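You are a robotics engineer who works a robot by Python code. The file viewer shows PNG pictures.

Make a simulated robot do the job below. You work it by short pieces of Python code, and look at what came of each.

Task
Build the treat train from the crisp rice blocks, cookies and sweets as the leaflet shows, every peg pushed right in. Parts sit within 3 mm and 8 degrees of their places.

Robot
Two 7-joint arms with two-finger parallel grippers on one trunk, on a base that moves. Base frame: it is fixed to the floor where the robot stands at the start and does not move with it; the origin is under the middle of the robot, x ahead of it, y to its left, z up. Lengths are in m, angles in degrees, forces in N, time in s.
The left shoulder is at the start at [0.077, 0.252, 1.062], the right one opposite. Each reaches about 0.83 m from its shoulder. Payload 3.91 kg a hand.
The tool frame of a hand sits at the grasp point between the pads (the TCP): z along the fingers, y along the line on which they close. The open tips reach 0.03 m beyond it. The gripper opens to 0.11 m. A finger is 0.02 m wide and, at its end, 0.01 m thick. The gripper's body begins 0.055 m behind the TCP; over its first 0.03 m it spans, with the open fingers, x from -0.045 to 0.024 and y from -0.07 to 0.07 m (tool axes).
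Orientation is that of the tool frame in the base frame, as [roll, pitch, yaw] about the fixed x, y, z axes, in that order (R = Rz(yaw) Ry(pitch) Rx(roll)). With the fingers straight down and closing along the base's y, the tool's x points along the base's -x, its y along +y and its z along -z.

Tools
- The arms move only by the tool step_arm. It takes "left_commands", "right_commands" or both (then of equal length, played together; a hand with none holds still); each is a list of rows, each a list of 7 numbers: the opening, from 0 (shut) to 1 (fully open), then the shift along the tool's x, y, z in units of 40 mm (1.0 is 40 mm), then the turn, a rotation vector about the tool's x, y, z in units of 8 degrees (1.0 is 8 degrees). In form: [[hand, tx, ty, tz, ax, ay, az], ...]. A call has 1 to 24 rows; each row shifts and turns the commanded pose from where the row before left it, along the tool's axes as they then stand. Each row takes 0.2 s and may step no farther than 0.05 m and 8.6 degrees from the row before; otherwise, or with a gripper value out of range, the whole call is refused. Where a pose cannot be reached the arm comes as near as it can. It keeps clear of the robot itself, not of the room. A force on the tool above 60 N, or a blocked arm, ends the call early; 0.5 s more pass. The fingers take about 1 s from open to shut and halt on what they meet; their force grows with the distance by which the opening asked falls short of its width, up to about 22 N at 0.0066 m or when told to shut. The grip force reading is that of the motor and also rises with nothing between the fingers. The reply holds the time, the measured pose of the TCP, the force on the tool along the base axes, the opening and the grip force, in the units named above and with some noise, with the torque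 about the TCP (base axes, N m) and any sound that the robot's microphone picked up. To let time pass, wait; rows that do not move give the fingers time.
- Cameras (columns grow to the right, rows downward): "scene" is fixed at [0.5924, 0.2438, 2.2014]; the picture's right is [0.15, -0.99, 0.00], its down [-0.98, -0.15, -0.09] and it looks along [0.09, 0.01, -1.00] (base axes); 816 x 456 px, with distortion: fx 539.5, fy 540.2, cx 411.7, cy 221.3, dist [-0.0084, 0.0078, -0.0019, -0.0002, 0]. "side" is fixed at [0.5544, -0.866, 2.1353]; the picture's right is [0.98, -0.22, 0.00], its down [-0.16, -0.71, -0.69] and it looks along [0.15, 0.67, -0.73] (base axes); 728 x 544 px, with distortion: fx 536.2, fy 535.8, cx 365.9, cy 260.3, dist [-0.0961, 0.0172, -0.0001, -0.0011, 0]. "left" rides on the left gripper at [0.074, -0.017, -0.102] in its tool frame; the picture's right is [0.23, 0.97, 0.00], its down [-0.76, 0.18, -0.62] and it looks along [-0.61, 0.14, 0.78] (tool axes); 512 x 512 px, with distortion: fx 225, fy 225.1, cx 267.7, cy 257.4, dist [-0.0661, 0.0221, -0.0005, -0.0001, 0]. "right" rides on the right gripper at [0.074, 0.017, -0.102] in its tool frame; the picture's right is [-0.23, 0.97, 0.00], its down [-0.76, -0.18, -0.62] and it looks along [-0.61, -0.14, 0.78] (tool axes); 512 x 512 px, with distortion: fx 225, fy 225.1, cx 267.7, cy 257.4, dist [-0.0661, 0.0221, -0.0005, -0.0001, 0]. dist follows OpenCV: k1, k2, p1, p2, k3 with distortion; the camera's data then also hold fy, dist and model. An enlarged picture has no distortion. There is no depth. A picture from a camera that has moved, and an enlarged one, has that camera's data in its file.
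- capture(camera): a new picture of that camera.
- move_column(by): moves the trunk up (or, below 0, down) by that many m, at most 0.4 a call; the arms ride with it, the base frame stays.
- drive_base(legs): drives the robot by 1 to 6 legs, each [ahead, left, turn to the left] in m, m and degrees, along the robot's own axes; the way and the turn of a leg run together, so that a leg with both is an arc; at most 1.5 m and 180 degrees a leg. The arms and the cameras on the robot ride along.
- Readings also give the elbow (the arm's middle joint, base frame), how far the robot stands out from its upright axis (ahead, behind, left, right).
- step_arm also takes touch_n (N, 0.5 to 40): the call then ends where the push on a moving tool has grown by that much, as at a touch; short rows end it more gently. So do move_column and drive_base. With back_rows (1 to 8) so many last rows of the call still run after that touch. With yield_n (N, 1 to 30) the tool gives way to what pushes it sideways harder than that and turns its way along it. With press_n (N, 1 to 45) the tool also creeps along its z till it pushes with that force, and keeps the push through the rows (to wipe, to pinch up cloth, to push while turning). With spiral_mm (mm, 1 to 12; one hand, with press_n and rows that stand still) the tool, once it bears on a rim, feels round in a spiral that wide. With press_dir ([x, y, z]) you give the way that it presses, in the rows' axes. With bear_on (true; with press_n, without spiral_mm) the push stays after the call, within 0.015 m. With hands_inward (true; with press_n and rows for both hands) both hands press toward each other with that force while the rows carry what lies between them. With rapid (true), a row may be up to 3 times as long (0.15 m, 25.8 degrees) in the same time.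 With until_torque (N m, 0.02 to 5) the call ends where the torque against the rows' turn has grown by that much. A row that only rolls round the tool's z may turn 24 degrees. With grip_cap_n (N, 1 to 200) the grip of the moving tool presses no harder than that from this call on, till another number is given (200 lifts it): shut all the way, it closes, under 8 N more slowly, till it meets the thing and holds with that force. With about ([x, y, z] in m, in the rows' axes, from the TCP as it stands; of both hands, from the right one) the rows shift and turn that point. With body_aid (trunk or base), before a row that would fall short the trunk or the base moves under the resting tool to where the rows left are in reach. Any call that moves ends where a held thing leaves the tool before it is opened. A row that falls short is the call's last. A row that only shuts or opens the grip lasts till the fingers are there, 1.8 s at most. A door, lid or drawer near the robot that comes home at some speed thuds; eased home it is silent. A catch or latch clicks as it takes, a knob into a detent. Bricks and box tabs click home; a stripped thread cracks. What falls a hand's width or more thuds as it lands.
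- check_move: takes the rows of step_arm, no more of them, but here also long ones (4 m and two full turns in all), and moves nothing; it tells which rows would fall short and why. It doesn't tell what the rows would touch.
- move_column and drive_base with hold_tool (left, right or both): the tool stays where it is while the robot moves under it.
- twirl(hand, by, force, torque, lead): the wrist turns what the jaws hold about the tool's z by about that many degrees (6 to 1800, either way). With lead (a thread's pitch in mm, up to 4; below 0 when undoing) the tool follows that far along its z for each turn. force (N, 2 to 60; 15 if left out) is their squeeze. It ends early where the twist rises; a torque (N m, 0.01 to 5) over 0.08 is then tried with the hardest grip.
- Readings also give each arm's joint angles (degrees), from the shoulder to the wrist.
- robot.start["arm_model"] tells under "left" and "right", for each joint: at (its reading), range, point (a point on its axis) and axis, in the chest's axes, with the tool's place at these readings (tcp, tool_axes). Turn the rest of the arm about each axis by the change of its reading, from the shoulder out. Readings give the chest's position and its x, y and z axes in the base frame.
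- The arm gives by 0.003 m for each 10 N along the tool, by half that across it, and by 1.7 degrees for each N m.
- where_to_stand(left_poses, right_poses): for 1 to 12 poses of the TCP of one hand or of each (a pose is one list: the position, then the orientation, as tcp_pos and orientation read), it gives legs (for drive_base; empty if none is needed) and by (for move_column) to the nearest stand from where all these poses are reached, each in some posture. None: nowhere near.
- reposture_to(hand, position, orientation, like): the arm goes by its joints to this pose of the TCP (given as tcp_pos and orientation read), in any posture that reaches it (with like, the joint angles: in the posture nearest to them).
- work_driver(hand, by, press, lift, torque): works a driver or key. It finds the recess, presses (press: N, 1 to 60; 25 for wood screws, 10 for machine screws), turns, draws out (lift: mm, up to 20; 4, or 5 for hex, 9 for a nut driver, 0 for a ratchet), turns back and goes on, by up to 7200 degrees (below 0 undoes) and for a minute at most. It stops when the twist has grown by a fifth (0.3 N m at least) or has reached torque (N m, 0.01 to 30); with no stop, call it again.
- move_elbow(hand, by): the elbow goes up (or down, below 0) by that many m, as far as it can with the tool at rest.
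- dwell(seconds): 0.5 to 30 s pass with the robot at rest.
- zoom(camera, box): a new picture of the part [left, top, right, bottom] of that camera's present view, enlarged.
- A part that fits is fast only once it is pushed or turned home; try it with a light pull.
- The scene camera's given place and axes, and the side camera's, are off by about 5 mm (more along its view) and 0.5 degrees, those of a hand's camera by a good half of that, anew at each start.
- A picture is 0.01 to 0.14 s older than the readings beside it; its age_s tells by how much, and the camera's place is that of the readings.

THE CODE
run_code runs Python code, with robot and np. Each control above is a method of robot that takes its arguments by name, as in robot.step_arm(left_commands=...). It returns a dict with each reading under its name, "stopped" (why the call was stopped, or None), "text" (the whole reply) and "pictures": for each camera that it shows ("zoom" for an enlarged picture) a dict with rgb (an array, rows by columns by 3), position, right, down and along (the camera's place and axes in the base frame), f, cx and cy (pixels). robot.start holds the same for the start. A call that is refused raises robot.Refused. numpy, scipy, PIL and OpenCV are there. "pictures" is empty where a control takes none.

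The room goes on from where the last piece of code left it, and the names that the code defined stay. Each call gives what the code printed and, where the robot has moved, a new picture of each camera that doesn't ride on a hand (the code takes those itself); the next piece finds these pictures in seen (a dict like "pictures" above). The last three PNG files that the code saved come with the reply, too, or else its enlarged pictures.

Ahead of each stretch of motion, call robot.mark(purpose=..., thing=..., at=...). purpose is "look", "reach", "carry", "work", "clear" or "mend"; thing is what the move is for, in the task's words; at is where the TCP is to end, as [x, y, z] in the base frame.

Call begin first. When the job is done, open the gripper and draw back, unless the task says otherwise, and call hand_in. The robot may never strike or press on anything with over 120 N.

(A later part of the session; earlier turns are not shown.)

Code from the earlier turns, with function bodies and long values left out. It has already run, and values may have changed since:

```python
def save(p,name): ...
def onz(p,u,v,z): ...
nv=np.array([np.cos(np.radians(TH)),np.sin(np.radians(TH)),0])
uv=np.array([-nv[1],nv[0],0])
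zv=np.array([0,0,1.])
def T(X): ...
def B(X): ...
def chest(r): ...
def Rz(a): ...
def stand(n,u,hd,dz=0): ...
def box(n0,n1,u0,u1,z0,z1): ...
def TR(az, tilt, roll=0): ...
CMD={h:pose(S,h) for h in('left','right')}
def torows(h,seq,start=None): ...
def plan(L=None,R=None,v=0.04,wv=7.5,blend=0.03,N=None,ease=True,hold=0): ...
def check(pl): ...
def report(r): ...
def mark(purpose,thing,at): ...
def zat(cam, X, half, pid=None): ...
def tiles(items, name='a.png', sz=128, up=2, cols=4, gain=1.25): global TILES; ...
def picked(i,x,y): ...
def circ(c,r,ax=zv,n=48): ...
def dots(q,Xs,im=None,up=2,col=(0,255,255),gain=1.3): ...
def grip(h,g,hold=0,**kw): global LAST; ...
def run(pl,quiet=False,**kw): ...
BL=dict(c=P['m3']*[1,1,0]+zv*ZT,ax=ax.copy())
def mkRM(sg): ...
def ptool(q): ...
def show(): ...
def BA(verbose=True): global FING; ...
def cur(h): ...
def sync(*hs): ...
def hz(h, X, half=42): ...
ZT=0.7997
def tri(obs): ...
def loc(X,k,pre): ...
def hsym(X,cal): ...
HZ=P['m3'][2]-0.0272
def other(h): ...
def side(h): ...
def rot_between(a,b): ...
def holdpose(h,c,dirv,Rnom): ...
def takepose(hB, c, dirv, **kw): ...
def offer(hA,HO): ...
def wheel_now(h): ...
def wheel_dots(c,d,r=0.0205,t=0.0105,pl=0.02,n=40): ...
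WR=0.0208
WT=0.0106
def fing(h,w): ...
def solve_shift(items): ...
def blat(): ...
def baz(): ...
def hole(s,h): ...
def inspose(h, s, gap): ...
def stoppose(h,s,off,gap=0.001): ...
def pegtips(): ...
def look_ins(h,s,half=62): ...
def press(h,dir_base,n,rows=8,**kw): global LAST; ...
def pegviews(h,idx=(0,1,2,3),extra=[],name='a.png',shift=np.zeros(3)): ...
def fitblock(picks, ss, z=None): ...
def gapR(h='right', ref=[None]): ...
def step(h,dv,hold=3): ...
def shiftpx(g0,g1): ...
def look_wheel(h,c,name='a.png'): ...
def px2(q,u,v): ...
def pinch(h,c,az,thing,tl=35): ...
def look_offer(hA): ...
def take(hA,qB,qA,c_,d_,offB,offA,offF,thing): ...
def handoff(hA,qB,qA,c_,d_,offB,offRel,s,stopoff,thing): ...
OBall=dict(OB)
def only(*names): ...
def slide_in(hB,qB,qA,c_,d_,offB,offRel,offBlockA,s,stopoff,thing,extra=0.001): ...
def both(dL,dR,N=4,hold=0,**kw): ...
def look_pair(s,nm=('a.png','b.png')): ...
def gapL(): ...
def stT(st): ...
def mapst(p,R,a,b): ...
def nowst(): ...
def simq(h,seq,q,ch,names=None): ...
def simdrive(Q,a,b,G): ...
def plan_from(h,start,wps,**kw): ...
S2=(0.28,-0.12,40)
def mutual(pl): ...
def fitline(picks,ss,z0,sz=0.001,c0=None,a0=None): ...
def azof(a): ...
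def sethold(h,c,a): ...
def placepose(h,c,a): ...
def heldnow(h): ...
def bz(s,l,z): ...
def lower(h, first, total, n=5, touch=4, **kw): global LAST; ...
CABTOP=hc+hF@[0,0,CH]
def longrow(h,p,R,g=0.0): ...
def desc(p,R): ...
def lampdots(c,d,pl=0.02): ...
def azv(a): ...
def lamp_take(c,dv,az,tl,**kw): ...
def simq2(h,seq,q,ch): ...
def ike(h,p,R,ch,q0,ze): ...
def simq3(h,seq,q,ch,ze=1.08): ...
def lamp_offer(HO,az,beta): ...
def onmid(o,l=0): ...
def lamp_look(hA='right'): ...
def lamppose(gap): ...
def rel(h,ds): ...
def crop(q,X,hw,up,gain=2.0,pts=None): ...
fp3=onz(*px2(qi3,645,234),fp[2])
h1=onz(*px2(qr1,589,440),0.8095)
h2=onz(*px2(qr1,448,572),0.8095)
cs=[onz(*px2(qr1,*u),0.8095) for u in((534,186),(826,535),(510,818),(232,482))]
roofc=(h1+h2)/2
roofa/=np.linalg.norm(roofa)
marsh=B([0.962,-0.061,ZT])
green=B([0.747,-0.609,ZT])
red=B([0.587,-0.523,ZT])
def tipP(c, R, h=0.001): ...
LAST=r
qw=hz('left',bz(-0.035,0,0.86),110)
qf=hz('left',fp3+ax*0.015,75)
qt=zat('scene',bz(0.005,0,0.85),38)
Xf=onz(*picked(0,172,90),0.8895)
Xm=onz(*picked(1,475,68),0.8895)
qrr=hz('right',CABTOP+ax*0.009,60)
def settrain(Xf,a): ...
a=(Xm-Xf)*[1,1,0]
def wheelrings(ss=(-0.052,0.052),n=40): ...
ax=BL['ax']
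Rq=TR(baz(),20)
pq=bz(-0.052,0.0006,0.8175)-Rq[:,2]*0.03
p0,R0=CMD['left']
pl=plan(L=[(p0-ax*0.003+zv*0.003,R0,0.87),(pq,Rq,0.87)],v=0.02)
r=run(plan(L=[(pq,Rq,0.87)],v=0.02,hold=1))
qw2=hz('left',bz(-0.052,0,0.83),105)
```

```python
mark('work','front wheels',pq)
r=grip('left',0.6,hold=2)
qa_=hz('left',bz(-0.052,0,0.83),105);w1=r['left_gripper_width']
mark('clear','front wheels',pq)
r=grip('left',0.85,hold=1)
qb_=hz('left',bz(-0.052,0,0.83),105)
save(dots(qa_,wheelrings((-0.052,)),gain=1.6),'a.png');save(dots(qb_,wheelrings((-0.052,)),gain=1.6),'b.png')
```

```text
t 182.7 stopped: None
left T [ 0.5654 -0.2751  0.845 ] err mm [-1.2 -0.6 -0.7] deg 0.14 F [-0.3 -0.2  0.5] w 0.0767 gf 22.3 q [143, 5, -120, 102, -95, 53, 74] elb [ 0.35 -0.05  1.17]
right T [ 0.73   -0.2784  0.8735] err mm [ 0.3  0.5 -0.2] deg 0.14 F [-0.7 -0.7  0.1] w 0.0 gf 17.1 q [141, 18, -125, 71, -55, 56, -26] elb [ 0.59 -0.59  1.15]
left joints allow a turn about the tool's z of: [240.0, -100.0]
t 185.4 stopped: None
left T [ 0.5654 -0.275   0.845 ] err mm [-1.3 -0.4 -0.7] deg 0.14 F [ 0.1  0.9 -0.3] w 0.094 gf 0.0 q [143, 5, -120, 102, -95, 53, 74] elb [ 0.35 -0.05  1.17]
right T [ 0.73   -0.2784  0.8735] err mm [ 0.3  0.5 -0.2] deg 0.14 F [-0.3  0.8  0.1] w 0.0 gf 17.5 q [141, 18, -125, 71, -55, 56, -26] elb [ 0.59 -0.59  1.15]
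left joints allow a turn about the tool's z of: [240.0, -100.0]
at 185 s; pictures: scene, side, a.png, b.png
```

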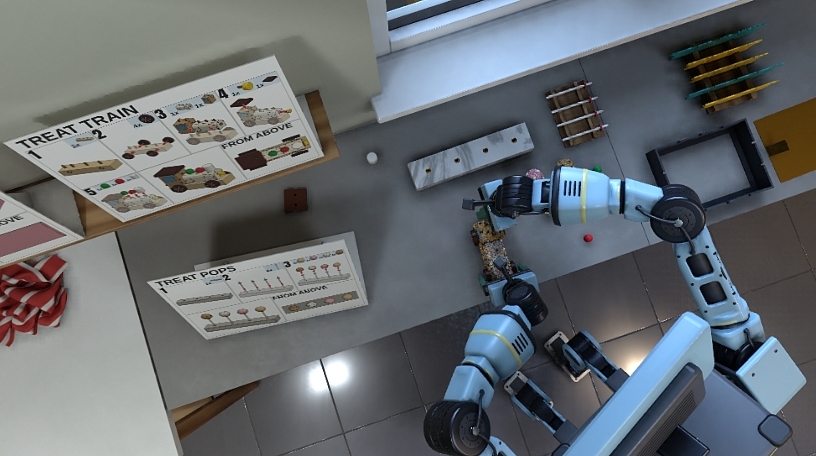

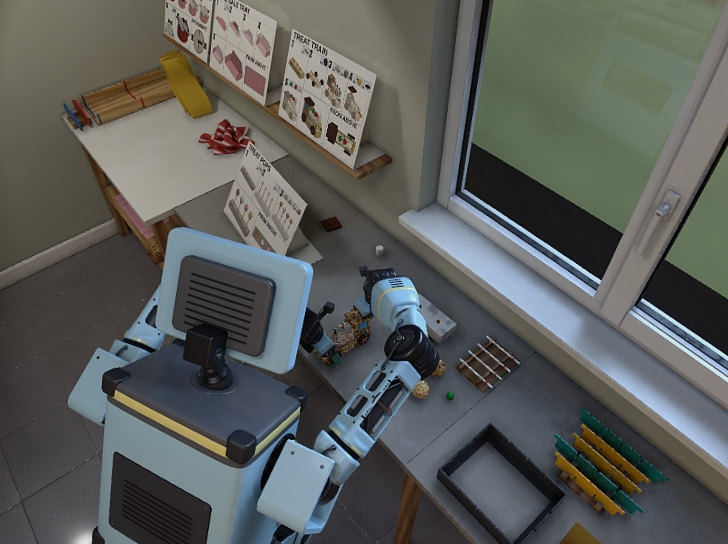

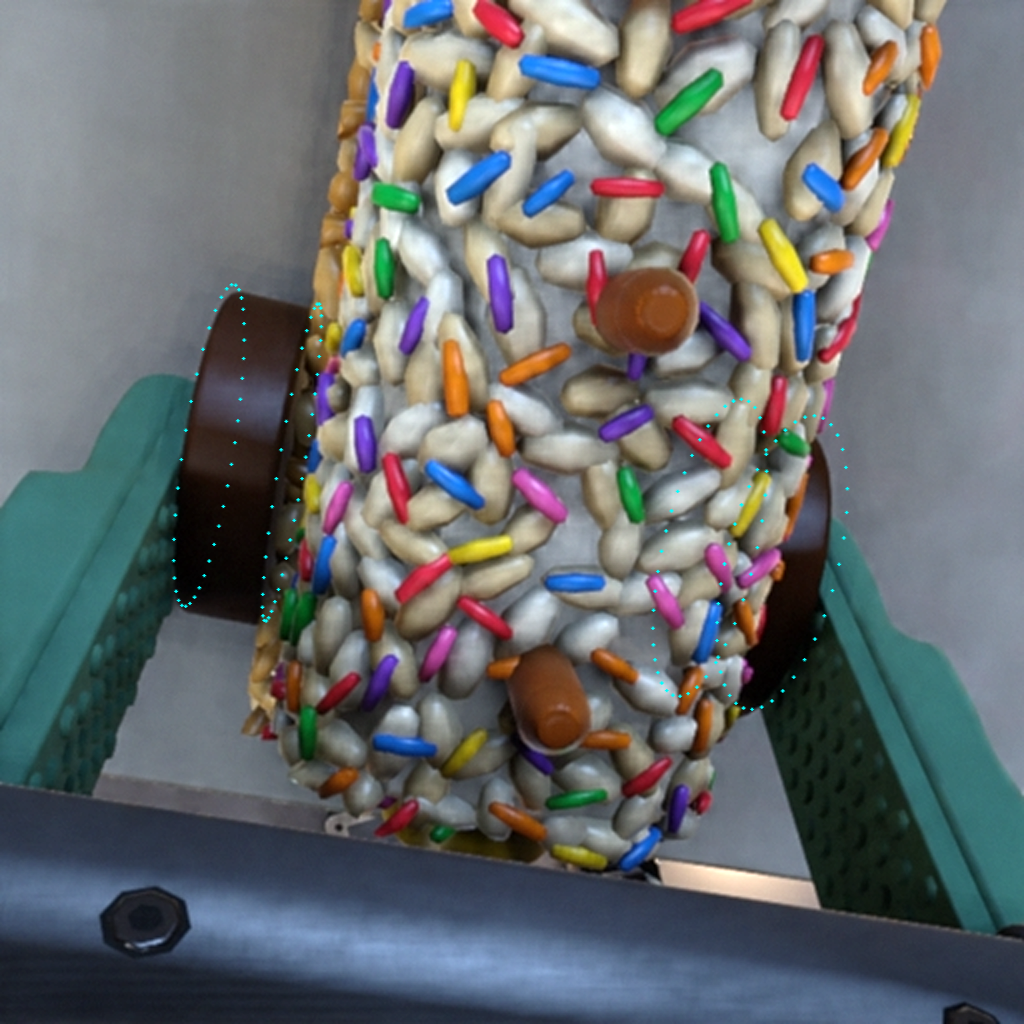

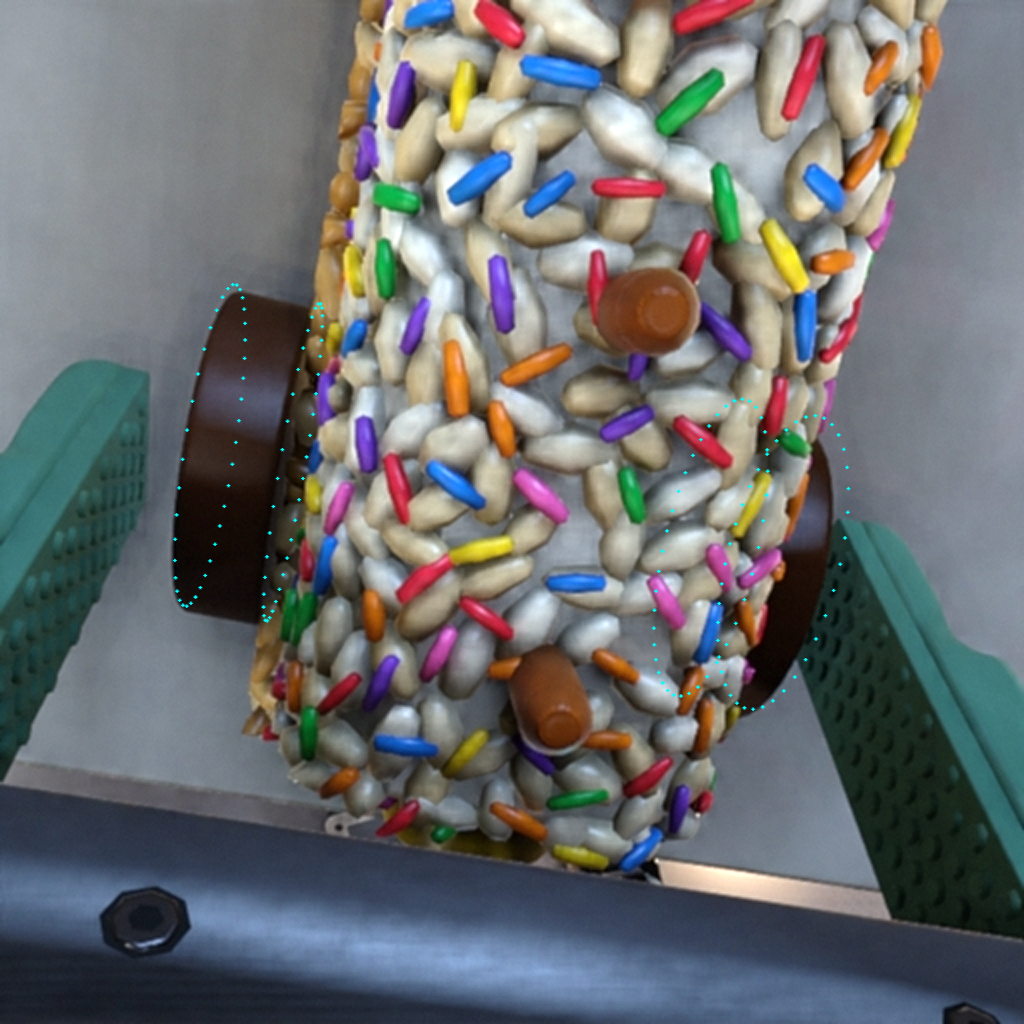

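```python
cp1=onz(*px2(qrr,303,533),0.9064);cp2=onz(*px2(qrr,727,461),0.9064);print(T(cp1),T(cp2),azof(cp2-cp1))
CABTOP=(cp1+cp2)/2
OBall['cab']=box(0.659,0.7125,-0.305,-0.249,0.83,0.898);OBall['cabpegs']=box(0.668,0.702,-0.281,-0.273,0.89,0.907);OBall['boiler']=box(0.546,0.655,-0.298,-0.253,0.83,0.891);OBall['train']=box(0.542,0.716,-0.316,-0.236,0.80,0.843);only()
sync();p0,R0=CMD['right'];p1,R1=CMD['left']
Rq=TR(baz(),0);pq2=CABTOP*[1,1,0]-ax*0.0052+zv*(0.826+0.03)
st=nowst()
LTRAV=(B([0.373,-0.1355,0.93]),TR(-66,70))
pl=plan(R=[(p0+ax*0.004+zv*0.045,R0,0.0),(B([0.725,-0.283,0.955]),TR(65,8),0.45),(pq2+zv*0.09+ax*0.012,TR(15,0),0.87),(pq2+zv*0.06,Rq,0.87),(pq2+zv*0.022,Rq,0.87)],
        L=[(p1-R1[:,2]*0.04-ax*0.02,R1,0.85),(B([0.47,-0.25,0.93]),TR(-15,32),0.7),(*LTRAV,0.4)],blend=0.02,hold=1)
for h in pl: simq3(h,pl[h],np.radians(LAST[h+'_joint angles']),chest(LAST),1.13)
mutual(pl);check(pl)
for x in pl['right']: print(desc(*x[:2]),round(x[2],2))
```

```text
[ 0.67167906 -0.27662131  0.9064    ] [ 0.69782469 -0.27702707  0.9064    ] -0.8891279284294542
  left 17 err 0.0000 step [4, 6, 7, 8, 37, 9, 43] min q6 14.0 margin [10, 28, 0, 3, 47, 45, 68] end [159, 69, -147, 130, -4, 33, -104] elb [0.05 0.14 1.12] {'train': (0.001, 'hand1', 0), 'boiler': (0.015, 'hand15', 0)}
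  right 17 err 0.0000 step [0, 1, 6, 2, 4, 5, 9] min q6 56.0 margin [29, 39, 22, 67, 85, 25, 93] end [136, 16, -112, 74, -72, 77, 79] elb [ 0.59 -0.57  1.13] {'train': (0.01, 'hand0', 15), 'boiler': (0.029, 'hand0', 14), 'cab': (0.004, 'hand2', 0), 'cabpegs': (0.007, 'hand0', 3)}
  between arms (0.051, 'hand26', 'hand9', 0)
every row is in reach
([0.731, -0.279, 0.888], 'az 90 tilt 15 xaz 89') 0.0
([0.733, -0.279, 0.915], 'az 89 tilt 15 xaz 88') 0.02
([0.731, -0.28, 0.93], 'az 84 tilt 13 xaz 82') 0.13
([0.729, -0.281, 0.94], 'az 77 tilt 11 xaz 75') 0.27
([0.726, -0.283, 0.951], 'az 69 tilt 9 xaz 67') 0.4
([0.722, -0.282, 0.954], 'az 63 tilt 7 xaz 60') 0.49
([0.717, -0.282, 0.953], 'az 59 tilt 6 xaz 53') 0.55
([0.712, -0.281, 0.951], 'az 55 tilt 5 xaz 45') 0.61
([0.707, -0.28, 0.95], 'az 51 tilt 4 xaz 38') 0.68
([0.702, -0.279, 0.949], 'az 48 tilt 3 xaz 31') 0.74
([0.697, -0.278, 0.947], 'az 44 tilt 1 xaz 23') 0.8
([0.692, -0.277, 0.945], 'az 40 tilt 0 xaz 16') 0.86
([0.686, -0.277, 0.933], 'az 0 tilt 0 xaz 8') 0.87
code105:3: RuntimeWarning: invalid value encountered in arccos
  Rt=RT.T@R;z=Rt[:,2];return np.round(T(p),3).tolist(),'az %.0f tilt %.0f xaz %.0f'%(np.degrees(np.arctan2(z[1],z[0])),np.degrees(np.arccos(-z[2])),np.degrees(np.arctan2(Rt[1,0],Rt[0,0])))
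([0.681, -0.277, 0.917], 'az 0 tilt nan xaz 1') 0.87
([0.68, -0.277, 0.893], 'az 0 tilt nan xaz -1') 0.87
([0.68, -0.277, 0.878], 'az 0 tilt 0 xaz -1') 0.87
([0.68, -0.277, 0.878], 'az 0 tilt 0 xaz -1') 0.87
at 185 s; pictures: scene, side
```

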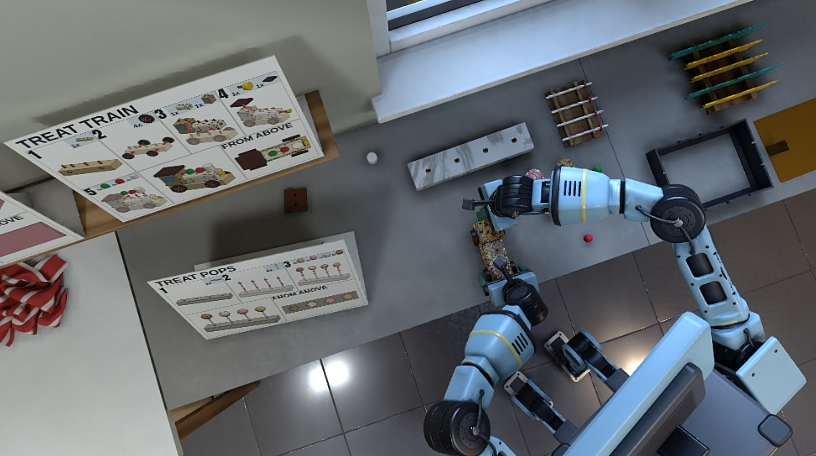

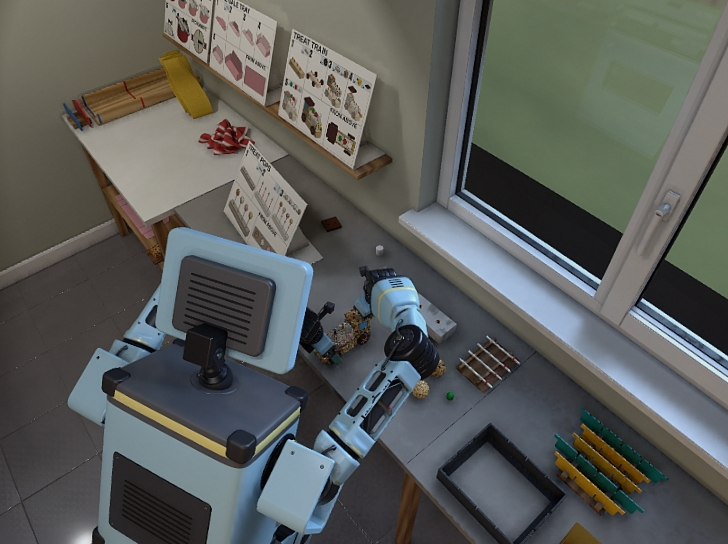

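```python
LTRAV=(B([0.385,-0.14,0.945]),TR(-58,60))
pl=plan(R=[(p0+ax*0.005+zv*0.06,R0,0.0),(B([0.728,-0.283,0.962]),TR(65,8),0.42),(pq2+zv*0.098+ax*0.012,TR(15,0),0.87),(pq2+zv*0.06,Rq,0.87),(pq2+zv*0.022,Rq,0.87)],
        L=[(p1-R1[:,2]*0.04-ax*0.02,R1,0.87),(B([0.475,-0.24,0.94]),TR(-20,32),0.7),(*LTRAV,0.4)],blend=0.02,hold=1)
Qe={h:simq3(h,pl[h],np.radians(LAST[h+'_joint angles']),chest(LAST),1.1) for h in pl}
simdrive({'left':Qe['left']},st,S2,{'left':0.4});simdrive({'left':Qe['left']},S2,(0.24,-0.25,15),{'left':0.4})
mutual(pl)
t=robot.check_move(**{h+'_commands':torows(h,s) for h,s in pl.items()})['text'];print(t)
if t.startswith('every row'):
    mark('reach','rear wheels',pq2+zv*0.022)
    r=run(pl)
    qw3=hz('right',bz(0.052,0,0.85),105)
    save(dots(qw3,np.vstack([wheelrings((0.052,)),[cp1,cp2]]),gain=1.6),'a.png')
    qL1=hz('left',bz(-0.01,0,0.86),65);save(qL1['rgb'],'b.png')
    qs=zat('side',bz(-0.03,0,0.85),22);save(qs['rgb'],'c.png')
```

```text
left 18 err 0.0000 step [4, 6, 6, 5, 16, 7, 21] min q6 27.0 margin [21, 28, 23, 4, 54, 39, 98] end [149, 74, -124, 135, -46, 29, -54] elb [0.03 0.15 1.1 ] {'train': (0.001, 'hand1', 0), 'boiler': (0.013, 'hand15', 0)}
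  right 18 err 0.0001 step [3, 1, 10, 2, 6, 8, 8] min q6 56.0 margin [29, 40, 22, 66, 75, 18, 91] end [130, 17, -102, 74, -81, 83, 81] elb [ 0.6  -0.57  1.1 ] {'train': (0.01, 'hand0', 16), 'boiler': (0.029, 'hand0', 15), 'cab': (0.004, 'hand2', 0), 'cabpegs': (0.015, 'hand2', 0)}
  drive left {}
  drive left {'pops': (0.066, 'hand0', 16)}
  between arms (0.049, 'hand26', 'hand9', 0)
every row is in reach
t 189.6 stopped: None
left T [ 0.3866 -0.1413  0.9472] err mm [ 1.6 -1.3  2.2] deg 0.16 F [0.2 0.4 1.3] w 0.0436 gf 0.1 q [135, 76, -108, 135, -52, 32, -47] elb [0.03 0.15 1.08]
right T [ 0.6785 -0.2778  0.8768] err mm [-1.  -1.  -1.2] deg 0.23 F [ 0.6  0.  -0.6] w 0.0949 gf 0.0 q [144, 12, -126, 74, -59, 68, 75] elb [ 0.58 -0.55  1.17]
left joints allow a turn about the tool's z of: [130.0, -240.0]|right joints allow a turn about the tool's z of: [100.0, -250.0]
at 190 s; pictures: scene, side, a.png, b.png, c.png
```

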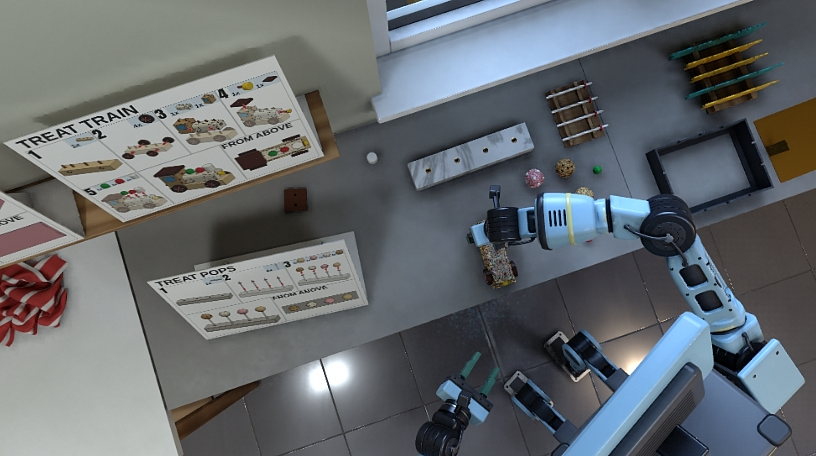

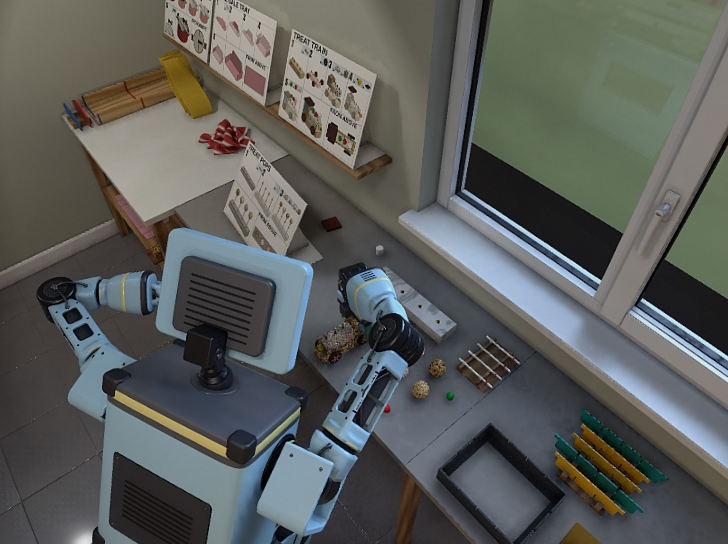

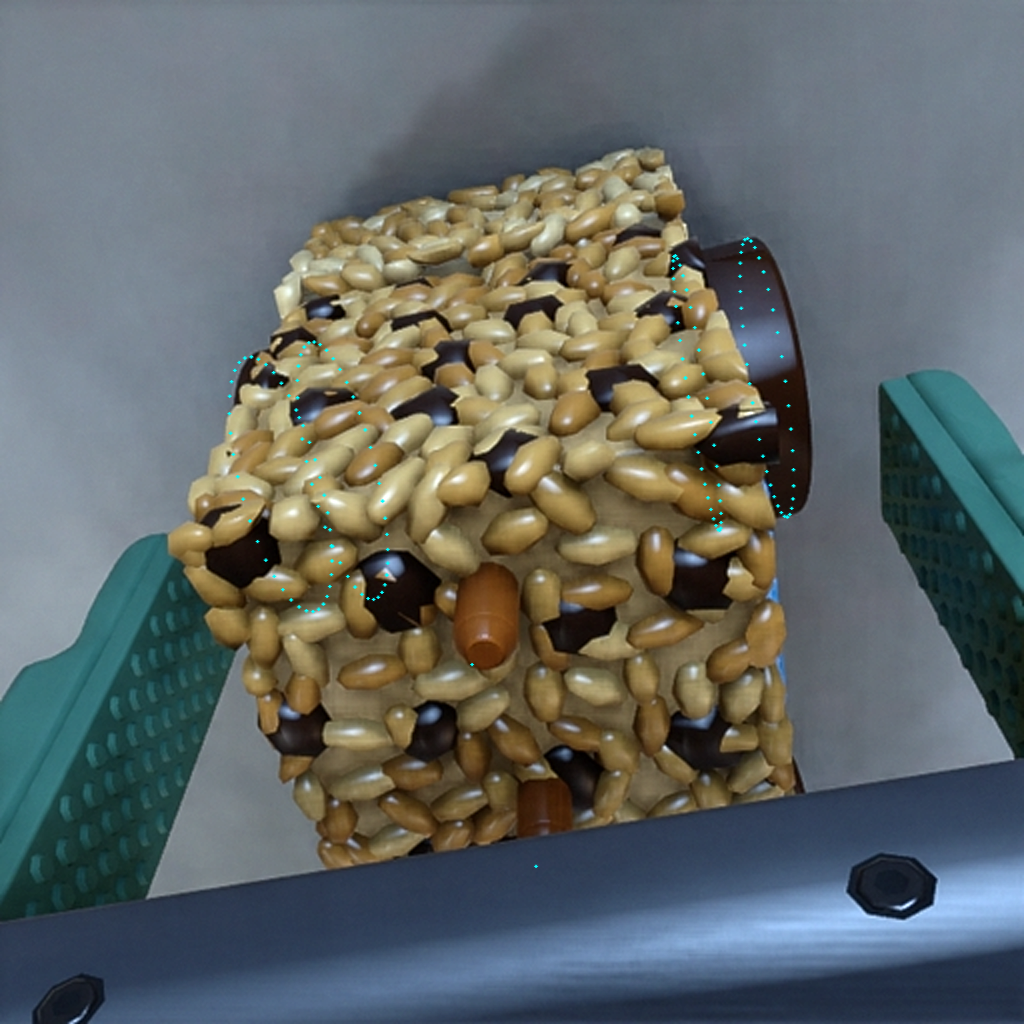

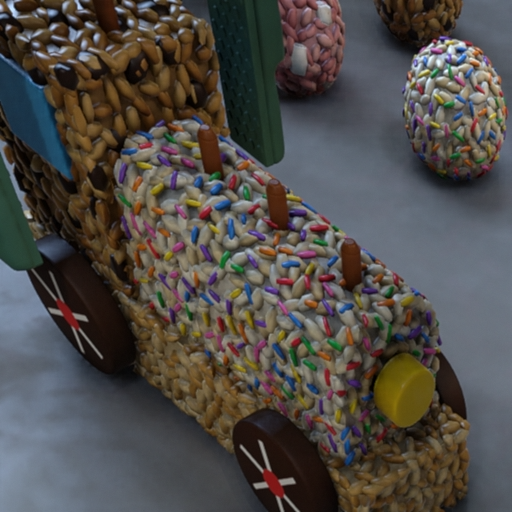

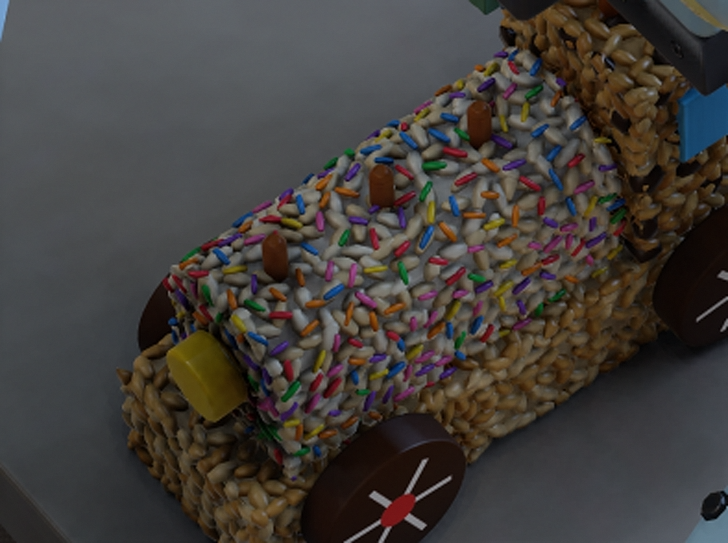

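```python
mark('reach','rear wheels',pq2)
r=lower('right',nv*0.0014+uv*0.0003-zv*0.007,-zv*0.0132,n=2,touch=4)
if not r['stopped']:
    qw4=hz('right',bz(0.052,0,0.85),105);qLa=hz('left',bz(0.052,0.03,0.83),25)
    mark('work','rear wheels',CMD['right'][0])
    r=grip('right',0.6)
    mark('clear','rear wheels',CMD['right'][0])
    r=grip('right',0.85)
    qw5=hz('right',bz(0.052,0,0.85),105);qLb=hz('left',bz(0.052,0.03,0.83),25)
    save(np.hstack([dots(q,wheelrings((0.052,)),gain=1.6,up=1) for q in(qw4,qw5)]),'a.png')
    save(np.hstack([dots(q,wheelrings((0.052,)),gain=1.8,up=1) for q in(qLa,qLb)]),'b.png')
```

```text
t 190.9 stopped: None
left T [ 0.3867 -0.1415  0.9472] err mm [ 1.7 -1.5  2.2] deg 0.16 F [-0.3 -0.2 -0.6] w 0.0436 gf 0.1 q [135, 76, -108, 135, -52, 32, -47] elb [0.03 0.15 1.08]
right T [ 0.6814 -0.2757  0.8577] err mm [ 0.3  0.7 -0.1] deg 0.14 F [-0.6 -0.   0.4] w 0.0949 gf 0.1 q [142, 11, -127, 73, -60, 67, 75] elb [ 0.58 -0.55  1.16]
right joints allow a turn about the tool's z of: [100.0, -250.0]
t 196.0 stopped: None
left T [ 0.3866 -0.1415  0.9472] err mm [ 1.6 -1.5  2.2] deg 0.16 F [ 0.1 -0.  -0.1] w 0.0436 gf 0.1 q [135, 76, -108, 135, -52, 32, -47] elb [0.03 0.15 1.08]
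right T [ 0.6814 -0.2758  0.8578] err mm [ 0.2  0.6 -0. ] deg 0.20 F [-0.2  0.5  0. ] w 0.077 gf 22.0 q [142, 11, -127, 73, -60, 67, 75] elb [ 0.58 -0.55  1.16]
right joints allow a turn about the tool's z of: [100.0, -250.0]
t 196.9 stopped: None
left T [ 0.3866 -0.1415  0.9472] err mm [ 1.6 -1.5  2.2] deg 0.16 F [ 0.1 -0.4  0. ] w 0.0436 gf 0.0 q [135, 76, -108, 135, -52, 32, -47] elb [0.03 0.15 1.08]
right T [ 0.6814 -0.2758  0.8578] err mm [ 0.2  0.6 -0. ] deg 0.20 F [-0.8  0.1  0.8] w 0.0938 gf 0.0 q [142, 11, -127, 73, -60, 67, 75] elb [ 0.58 -0.55  1.16]
right joints allow a turn about the tool's z of: [100.0, -250.0]
at 197 s; pictures: scene, side, a.png, b.png
```

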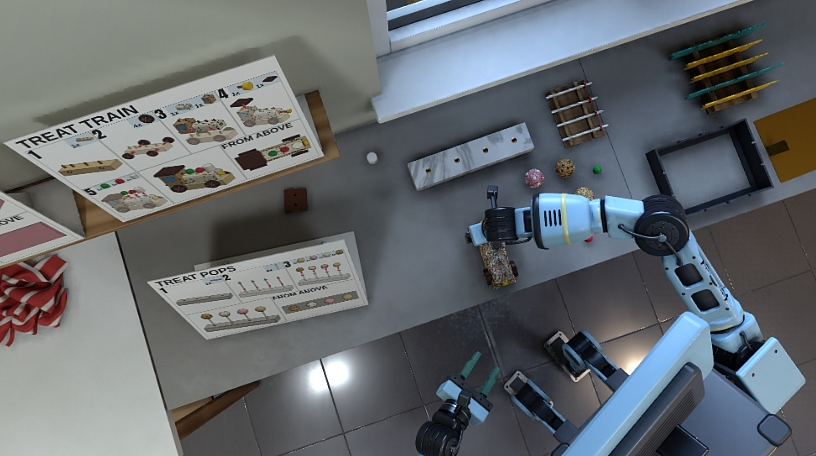

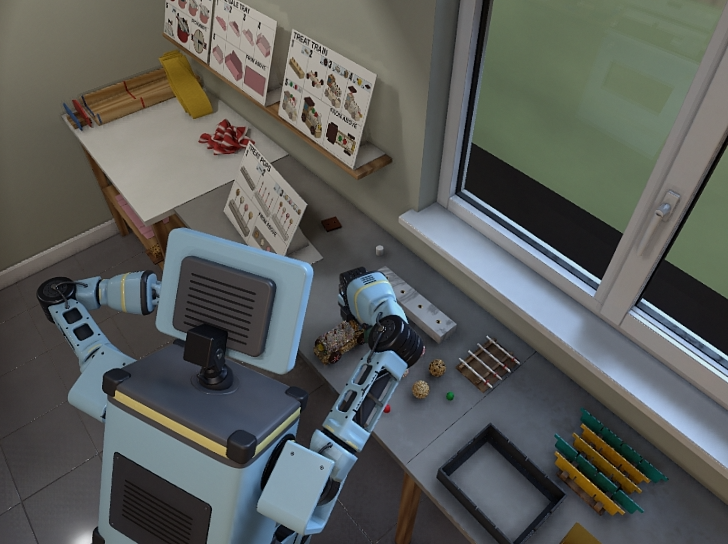

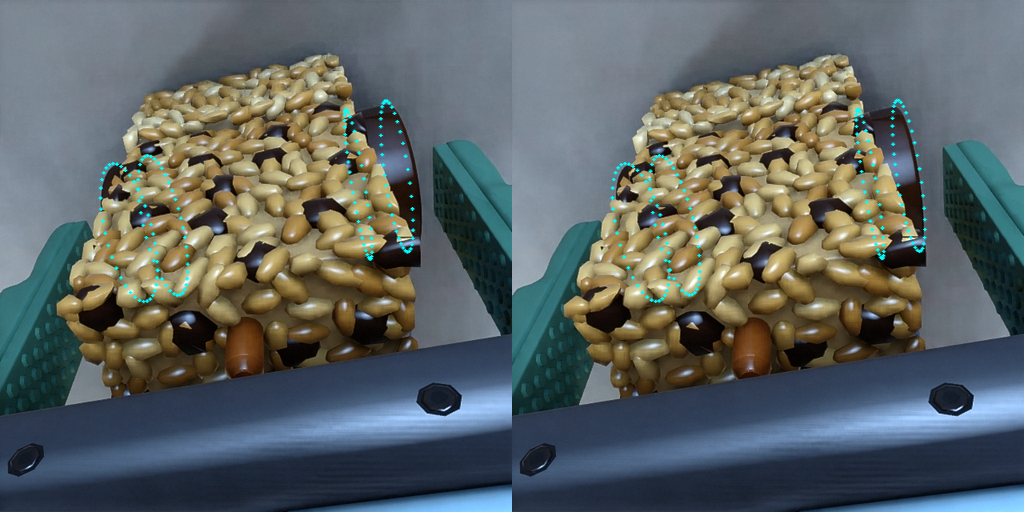

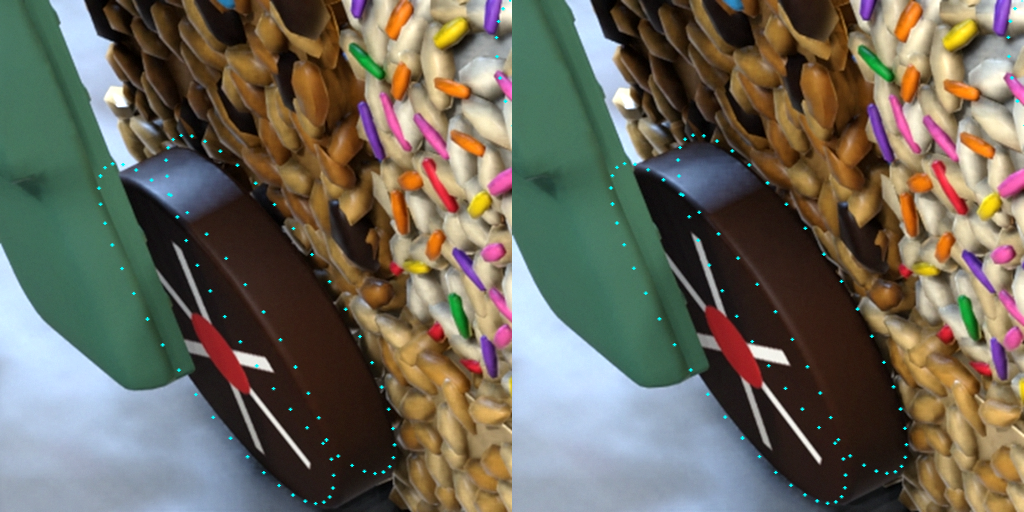

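```python
print(T(roofc),azof(roofa),azof(h1-h2),np.round([np.linalg.norm(cs[i]-cs[i-1]) for i in range(4)],4),np.round(T(np.mean(cs,0)-roofc)*1e3,2))
AZR=azof(roofa)+90;TLR=25
Rr=TR(AZR,TLR);pr_,_=tipP(roofc*[1,1,0]+zv*ZT,Rr,0.0012)
E0=(B([.855,-.06,.94]),Rr);st=nowst();pre=mapst(*E0,S2,st)
sync();p0,R0=CMD['right']
plA=plan(R=[(p0+zv*0.10,R0,0.85),(B([0.68,-0.42,0.965]),TR(30,12),0.7),(*pre,0.6)],blend=0.025)
qR=simq3('right',plA['right'],np.radians(LAST['right_joint angles']),chest(LAST),1.1)
simdrive({'right':qR},st,S2,{'right':0.6})
hov=pr_-Rr[:,2]*0.02+zv*0.012
s2=plan_from('right',(*E0,0.6),[(B([.905,.02,.885]),Rr,0.68),(hov,Rr,0.68),(pr_,Rr,0.68)]);q2=simq3('right',s2,qR,stand(*S2),1.09)
for S3 in((0.24,-0.25,15),(0.23,-0.24,10),(0.24,-0.22,10),(0.22,-0.24,20)):
    print('==',S3);ch=stand(*S3);simdrive({'right':qR},S2,S3,{'right':0.55})
    for nm,(p,R) in(('roof',tipP(B([0.685,-0.277,0.897]),TR(89,25))),('green',tipP(green,TR(-10,-10))),('red',tipP(red,TR(0,-20))),('gput',tipP(B([0.633,-0.276,0.878]),TR(0,-10))),('rput',tipP(B([0.604,-0.276,0.878]),TR(0,-20))),('marshR',tipP(marsh+zv*0.008,TR(45,30))),('mputR',tipP(B([0.573,-0.276,0.886]),TR(160,30)))):
        print(nm,end='');q0=np.radians([135,40,-110,100,-90,60,40 if nm!='mputR' else -80])
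        q,e=ike('right',p,R,ch,q0,1.1);simq3('right',[(p,R,0.3)]*2,q,ch,1.1)
```

```text
80, 52, 13, 82, 50, 171] end [134, 57, -95, 131, -82, 65, -1] elb [ 0.64 -0.68  1.1 ] {'train': (0.059, 'hand0', 0), 'boiler': (0.013, 'hand0', 1), 'cab': (0.004, 'hand0', 0), 'cabpegs': (-0.003, 'hand1', 0)}
green  right 2 err 0.0000 step [0, 0, 0, 0, 0, 0, 0] min q6 83.0 margin [3, 64, 0, 37, 82, 30, 126] end [167, 81, -147, 107, -80, 83, 46] elb [ 0.53 -0.77  1.09] {'balls': (0.004, 'hand0', 0), 'rack': (0.054, 'hand4', 1), 'tray': (0.057, 'hand19', 0), 'green': (0.001, 'hand0', 1)}
red  right 2 err 0.0000 step [0, 0, 0, 0, 0, 0, 0] min q6 89.0 margin [3, 60, 0, 7, 84, 26, 109] end [167, 87, -147, 137, -80, 89, 63] elb [ 0.51 -0.78  1.07] {'balls': (0.038, 'hand26', 0), 'red': (0.001, 'hand1', 0)}
gput  right 2 err 0.0000 step [0, 0, 0, 0, 0, 0, 0] min q6 83.0 margin [34, 62, 48, 20, 91, 28, 73] end [130, 39, -92, 124, -73, 87, 99] elb [ 0.69 -0.58  1.1 ] {'train': (0.039, 'hand1', 1), 'boiler': (-0.009, 'hand1', 1), 'cab': (0.015, 'hand2', 0), 'cabpegs': (0.025, 'hand3', 0)}
rput  right 2 err 0.0000 step [0, 0, 0, 0, 0, 0, 0] min q6 83.0 margin [37, 62, 50, 21, 100, 30, 75] end [131, 39, -94, 123, -64, 85, 97] elb [ 0.69 -0.58  1.1 ] {'train': (0.04, 'hand1', 1), 'boiler': (-0.008, 'hand1', 1), 'cab': (0.037, 'hand2', 0), 'cabpegs': (0.046, 'hand5', 1)}
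marshR  right 2 err 0.0000 step [2, 1, 5, 0, 6, 2, 2] min q6 39.0 margin [38, 22, 17, 47, 87, 70, 155] end [132, -1, -130, 49, -61, 39, 13] elb [ 0.69 -0.36  1.1 ] {'wall': (0.056, 'hand26', 1), 'sill': (0.009, 'hand26', 0), 'bar': (0.029, 'hand16', 0), 'marsh': (-0.004, 'hand1', 1)}
mputR  right 2 err 0.0000 step [0, 0, 0, 0, 0, 0, 0] min q6 74.0 margin [38, 69, 50, 16, 107, 41, 103] end [132, 46, -97, 128, -57, 74, -69] elb [ 0.68 -0.62  1.1 ] {'train': (0.049, 'hand0', 1), 'boiler': (0.001, 'hand0', 1), 'cab': (0.048, 'hand18', 1), 'cabpegs': (0.04, 'hand16', 0)}
== (0.23, -0.24, 10)
  drive right {'shelf': (0.039, 'hand26', 0), 'balls': (0.064, 'hand0', 19)}
roof  right 2 err 0.0000 step [0, 0, 0, 0, 0, 0, 0] min q6 65.0 margin [38, 74, 53, 19, 84, 50, 166] end [132, 51, -94, 125, -80, 65, -6] elb [ 0.62 -0.67  1.1 ] {'train': (0.059, 'hand0', 0), 'boiler': (0.013, 'hand0', 1), 'cab': (0.004, 'hand0', 0), 'cabpegs': (-0.003, 'hand1', 0)}
green  right 2 err 0.0000 step [0, 0, 0, 0, 0, 0, 0] min q6 81.0 margin [22, 75, 17, 44, 87, 34, 129] end [148, 72, -130, 100, -77, 81, 43] elb [ 0.52 -0.76  1.1 ] {'balls': (0.004, 'hand0', 0), 'rack': (0.054, 'hand4', 1), 'tray': (0.057, 'hand19', 0), 'green': (0.001, 'hand0', 1)}
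red  right 2 err 0.0000 step [0, 0, 0, 0, 0, 0, 0] min q6 83.0 margin [14, 71, 9, 13, 88, 32, 113] end [156, 76, -138, 131, -76, 83, 59] elb [ 0.5  -0.77  1.1 ] {'balls': (0.038, 'hand26', 0), 'red': (0.001, 'hand0', 0)}
gput  right 2 err 0.0000 step [0, 0, 0, 0, 0, 0, 0] min q6 85.0 margin [37, 57, 51, 26, 91, 27, 78] end [130, 34, -92, 118, -73, 88, 94] elb [ 0.66 -0.58  1.1 ] {'train': (0.039, 'hand1', 1), 'boiler': (-0.009, 'hand1', 1), 'cab': (0.015, 'hand2', 0), 'cabpegs': (0.025, 'hand3', 0)}
rput  right 2 err 0.0000 step [0, 0, 0, 0, 0, 0, 0] min q6 87.0 margin [40, 57, 53, 27, 100, 28, 80] end [130, 34, -94, 117, -64, 87, 92] elb [ 0.66 -0.58  1.1 ] {'train': (0.04, 'hand1', 1), 'boiler': (-0.008, 'hand1', 1), 'cab': (0.037, 'hand2', 0), 'cabpegs': (0.046, 'hand5', 1)}
marshR  right 2 err 0.0000 step [2, 3, 13, 0, 16, 2, 4] min q6 42.0 margin [41, 9, 3, 28, 86, 64, 167] end [129, -14, -144, 30, -33, 42, -5] elb [ 0.65 -0.32  1.08] {'wall': (0.056, 'hand26', 1), 'sill': (0.009, 'hand26', 0), 'bar': (0.029, 'hand16', 0), 'marsh': (-0.004, 'hand0', 1)}
mputR  right 2 err 0.0000 step [0, 0, 0, 0, 0, 0, 0] min q6 77.0 margin [39, 64, 51, 22, 108, 38, 98] end [131, 41, -96, 122, -56, 77, -74] elb [ 0.65 -0.62  1.1 ] {'train': (0.049, 'hand0', 1), 'boiler': (0.001, 'hand0', 1), 'cab': (0.048, 'hand18', 1), 'cabpegs': (0.04, 'hand16', 0)}
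== (0.24, -0.22, 10)
  drive right {'shelf': (0.039, 'hand26', 0), 'balls': (0.064, 'hand0', 20)}
roof  right 2 err 0.0000 step [0, 0, 0, 0, 0, 0, 0] min q6 65.0 margin [37, 78, 52, 16, 85, 50, 165] end [133, 55, -95, 128, -79, 65, -7] elb [ 0.61 -0.67  1.1 ] {'train': (0.059, 'hand0', 0), 'boiler': (0.013, 'hand0', 1), 'cab': (0.004, 'hand0', 0), 'cabpegs': (-0.003, 'hand1', 0)}
green  right 2 err 0.0000 step [0, 0, 0, 0, 0, 0, 0] min q6 82.0 margin [17, 72, 12, 44, 86, 33, 131] end [153, 75, -135, 100, -78, 82, 41] elb [ 0.52 -0.75  1.1 ] {'balls': (0.004, 'hand0', 0), 'rack': (0.054, 'hand4', 1), 'tray': (0.057, 'hand19', 0), 'green': (0.001, 'hand0', 1)}
red  right 2 err 0.0000 step [0, 0, 0, 0, 0, 0, 0] min q6 86.0 margin [5, 67, 0, 12, 86, 29, 116] end [165, 80, -147, 132, -78, 86, 56] elb [ 0.49 -0.76  1.09] {'balls': (0.038, 'hand26', 0), 'red': (0.001, 'hand1', 0)}
gput  right 2 err 0.0000 step [0, 0, 0, 0, 0, 0, 0] min q6 84.0 margin [35, 61, 50, 21, 91, 27, 78] end [130, 38, -92, 123, -73, 88, 94] elb [ 0.67 -0.58  1.1 ] {'train': (0.039, 'hand1', 1), 'boiler': (-0.009, 'hand1', 1), 'cab': (0.015, 'hand2', 0), 'cabpegs': (0.025, 'hand3', 0)}
rput  right 2 err 0.0000 step [0, 0, 0, 0, 0, 0, 0] min q6 86.0 margin [39, 61, 52, 23, 100, 28, 80] end [131, 38, -94, 121, -64, 87, 92] elb [ 0.67 -0.58  1.1 ] {'train': (0.04, 'hand1', 1), 'boiler': (-0.008, 'hand1', 1), 'cab': (0.037, 'hand2', 0), 'cabpegs': (0.046, 'hand5', 1)}
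marshR  right 2 err 0.0000 step [3, 2, 10, 0, 12, 4, 3] min q6 39.0 margin [38, 18, 15, 43, 83, 67, 161] end [132, -5, -132, 45, -54, 39, 6] elb [ 0.67 -0.35  1.1 ] {'wall': (0.056, 'hand26', 1), 'sill': (0.009, 'hand26', 0), 'bar': (0.029, 'hand16', 0), 'marsh': (-0.004, 'hand0', 1)}
mputR  right 2 err 0.0000 step [0, 0, 0, 0, 0, 0, 0] min q6 77.0 margin [38, 68, 50, 18, 108, 38, 98] end [132, 45, -97, 126, -56, 77, -74] elb [ 0.65 -0.62  1.1 ] {'train': (0.049, 'hand0', 1), 'boiler': (0.001, 'hand0', 1), 'cab': (0.048, 'hand18', 1), 'cabpegs': (0.04, 'hand16', 0)}
== (0.22, -0.24, 20)
  drive right {'shelf': (0.039, 'hand26', 0), 'balls': (0.068, 'hand1', 20), 'cab': (0.052, 'hand0', 18), 'cabpegs': (0.067, 'hand0', 17)}
roof  right 2 err 0.0000 step [0, 0, 0, 0, 0, 0, 0] min q6 65.0 margin [32, 80, 47, 12, 84, 50, 167] end [138, 67, -100, 132, -80, 65, -5] elb [ 0.62 -0.67  1.1 ] {'train': (0.059, 'hand0', 0), 'boiler': (0.013, 'hand0', 1), 'cab': (0.004, 'hand0', 0), 'cabpegs': (-0.003, 'hand1', 0)}
green  right 2 err 0.0001 step [19, 5, 15, 0, 4, 5, 1] min q6 82.0 margin [69, 49, 71, 40, 79, 25, 129] end [32, 98, -14, 104, -79, 82, 41] elb [ 0.52 -0.75  1.1 ] {'balls': (0.004, 'hand0', 0), 'rack': (0.054, 'hand4', 1), 'tray': (0.057, 'hand19', 0), 'green': (0.001, 'hand0', 1)}
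red  right 2 err 0.0000 step [0, 0, 0, 0, 0, 0, 0] min q6 84.0 margin [81, 47, 76, 8, 85, 27, 114] end [66, 100, -50, 136, -78, 84, 57] elb [ 0.49 -0.76  1.1 ] {'balls': (0.038, 'hand26', 0), 'red': (0.002, 'hand0', 1)}
gput  right 2 err 0.0000 step [0, 0, 0, 0, 0, 0, 0] min q6 86.0 margin [36, 71, 50, 17, 91, 27, 75] end [132, 49, -94, 127, -73, 88, 97] elb [ 0.68 -0.58  1.1 ] {'train': (0.039, 'hand1', 1), 'boiler': (-0.009, 'hand1', 1), 'cab': (0.015, 'hand2', 0), 'cabpegs': (0.025, 'hand3', 0)}
rput  right 2 err 0.0000 step [0, 0, 0, 0, 0, 0, 0] min q6 85.0 margin [38, 72, 51, 19, 100, 30, 77] end [132, 49, -96, 125, -64, 85, 95] elb [ 0.68 -0.58  1.1 ] {'train': (0.04, 'hand1', 1), 'boiler': (-0.008, 'hand1', 1), 'cab': (0.037, 'hand2', 0), 'cabpegs': (0.046, 'hand5', 1)}
marshR  right 2 err 0.0000 step [0, 0, 0, 0, 0, 0, 0] min q6 40.0 margin [38, 33, 21, 53, 89, 73, 154] end [132, 10, -126, 55, -70, 40, 17] elb [ 0.7  -0.37  1.1 ] {'wall': (0.056, 'hand26', 1), 'sill': (0.009, 'hand26', 0), 'bar': (0.029, 'hand16', 0), 'marsh': (-0.004, 'hand1', 1)}
mputR  right 2 err 0.0000 step [0, 0, 0, 0, 0, 0, 0] min q6 75.0 margin [36, 79, 48, 14, 108, 40, 100] end [134, 56, -99, 130, -56, 75, -72] elb [ 0.66 -0.62  1.1 ] {'train': (0.049, 'hand0', 1), 'boiler': (0.001, 'hand0', 1), 'cab': (0.048, 'hand18', 1), 'cabpegs': (0.04, 'hand16', 0)}
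at 197 s; pictures: none, as the robot has not moved
```

```python
print(T(roofc),azof(roofa),azof(h1-h2),np.round([np.linalg.norm(cs[i]-cs[i-1]) for i in range(4)],4),np.round(T(np.mean(cs,0)-roofc)*1e3,2))
qR=simq3('right',plA['right'],np.radians(LAST['right_joint angles']),chest(LAST),1.1)
simdrive({'right':qR},st,S2,{'right':0.6})
q2=simq3('right',s2,qR,stand(*S2),1.09);check(plA);print(desc(*pre))
```

```text
[0.92351298 0.16417036 0.8095    ] -15.396130191786012 -15.44407942870954 [0.0573 0.0575 0.0572 0.0575] [ 0.19 -0.5   0.  ]
  right 13 err 0.0001 step [6, 7, 12, 9, 7, 10, 10] min q6 67.0 margin [20, 34, 20, 20, 73, 17, 91] end [150, 76, -111, 124, -87, 67, 12] elb [ 0.49 -0.89  1.1 ] {'train': (0.005, 'hand0', 0), 'boiler': (0.03, 'hand0', 0), 'cab': (0.014, 'hand5', 0), 'cabpegs': (0.018, 'hand15', 0)}
  drive right {'shelf': (0.039, 'hand26', 20), 'balls': (0.064, 'hand1', 0), 'cab': (0.023, 'hand0', 9), 'cabpegs': (0.034, 'hand0', 10)}
  right 9 err 0.0000 step [3, 6, 4, 7, 2, 3, 1] min q6 48.0 margin [20, 59, 34, 20, 73, 47, 160] end [130, 36, -113, 81, -85, 48, 10] elb [ 0.83 -0.21  1.09] {'shelf': (0.019, 'fore36', 6), 'sill': (0.055, 'hand18', 2), 'trainleaf': (0.04, 'fore38', 5), 'marsh': (0.059, 'hand1', 2), 'roof': (-0.005, 'hand1', 8)}
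every row is in reach
([0.665, -0.54, 0.94], 'az 59 tilt 25 xaz 59')
at 197 s; pictures: scene, side
```

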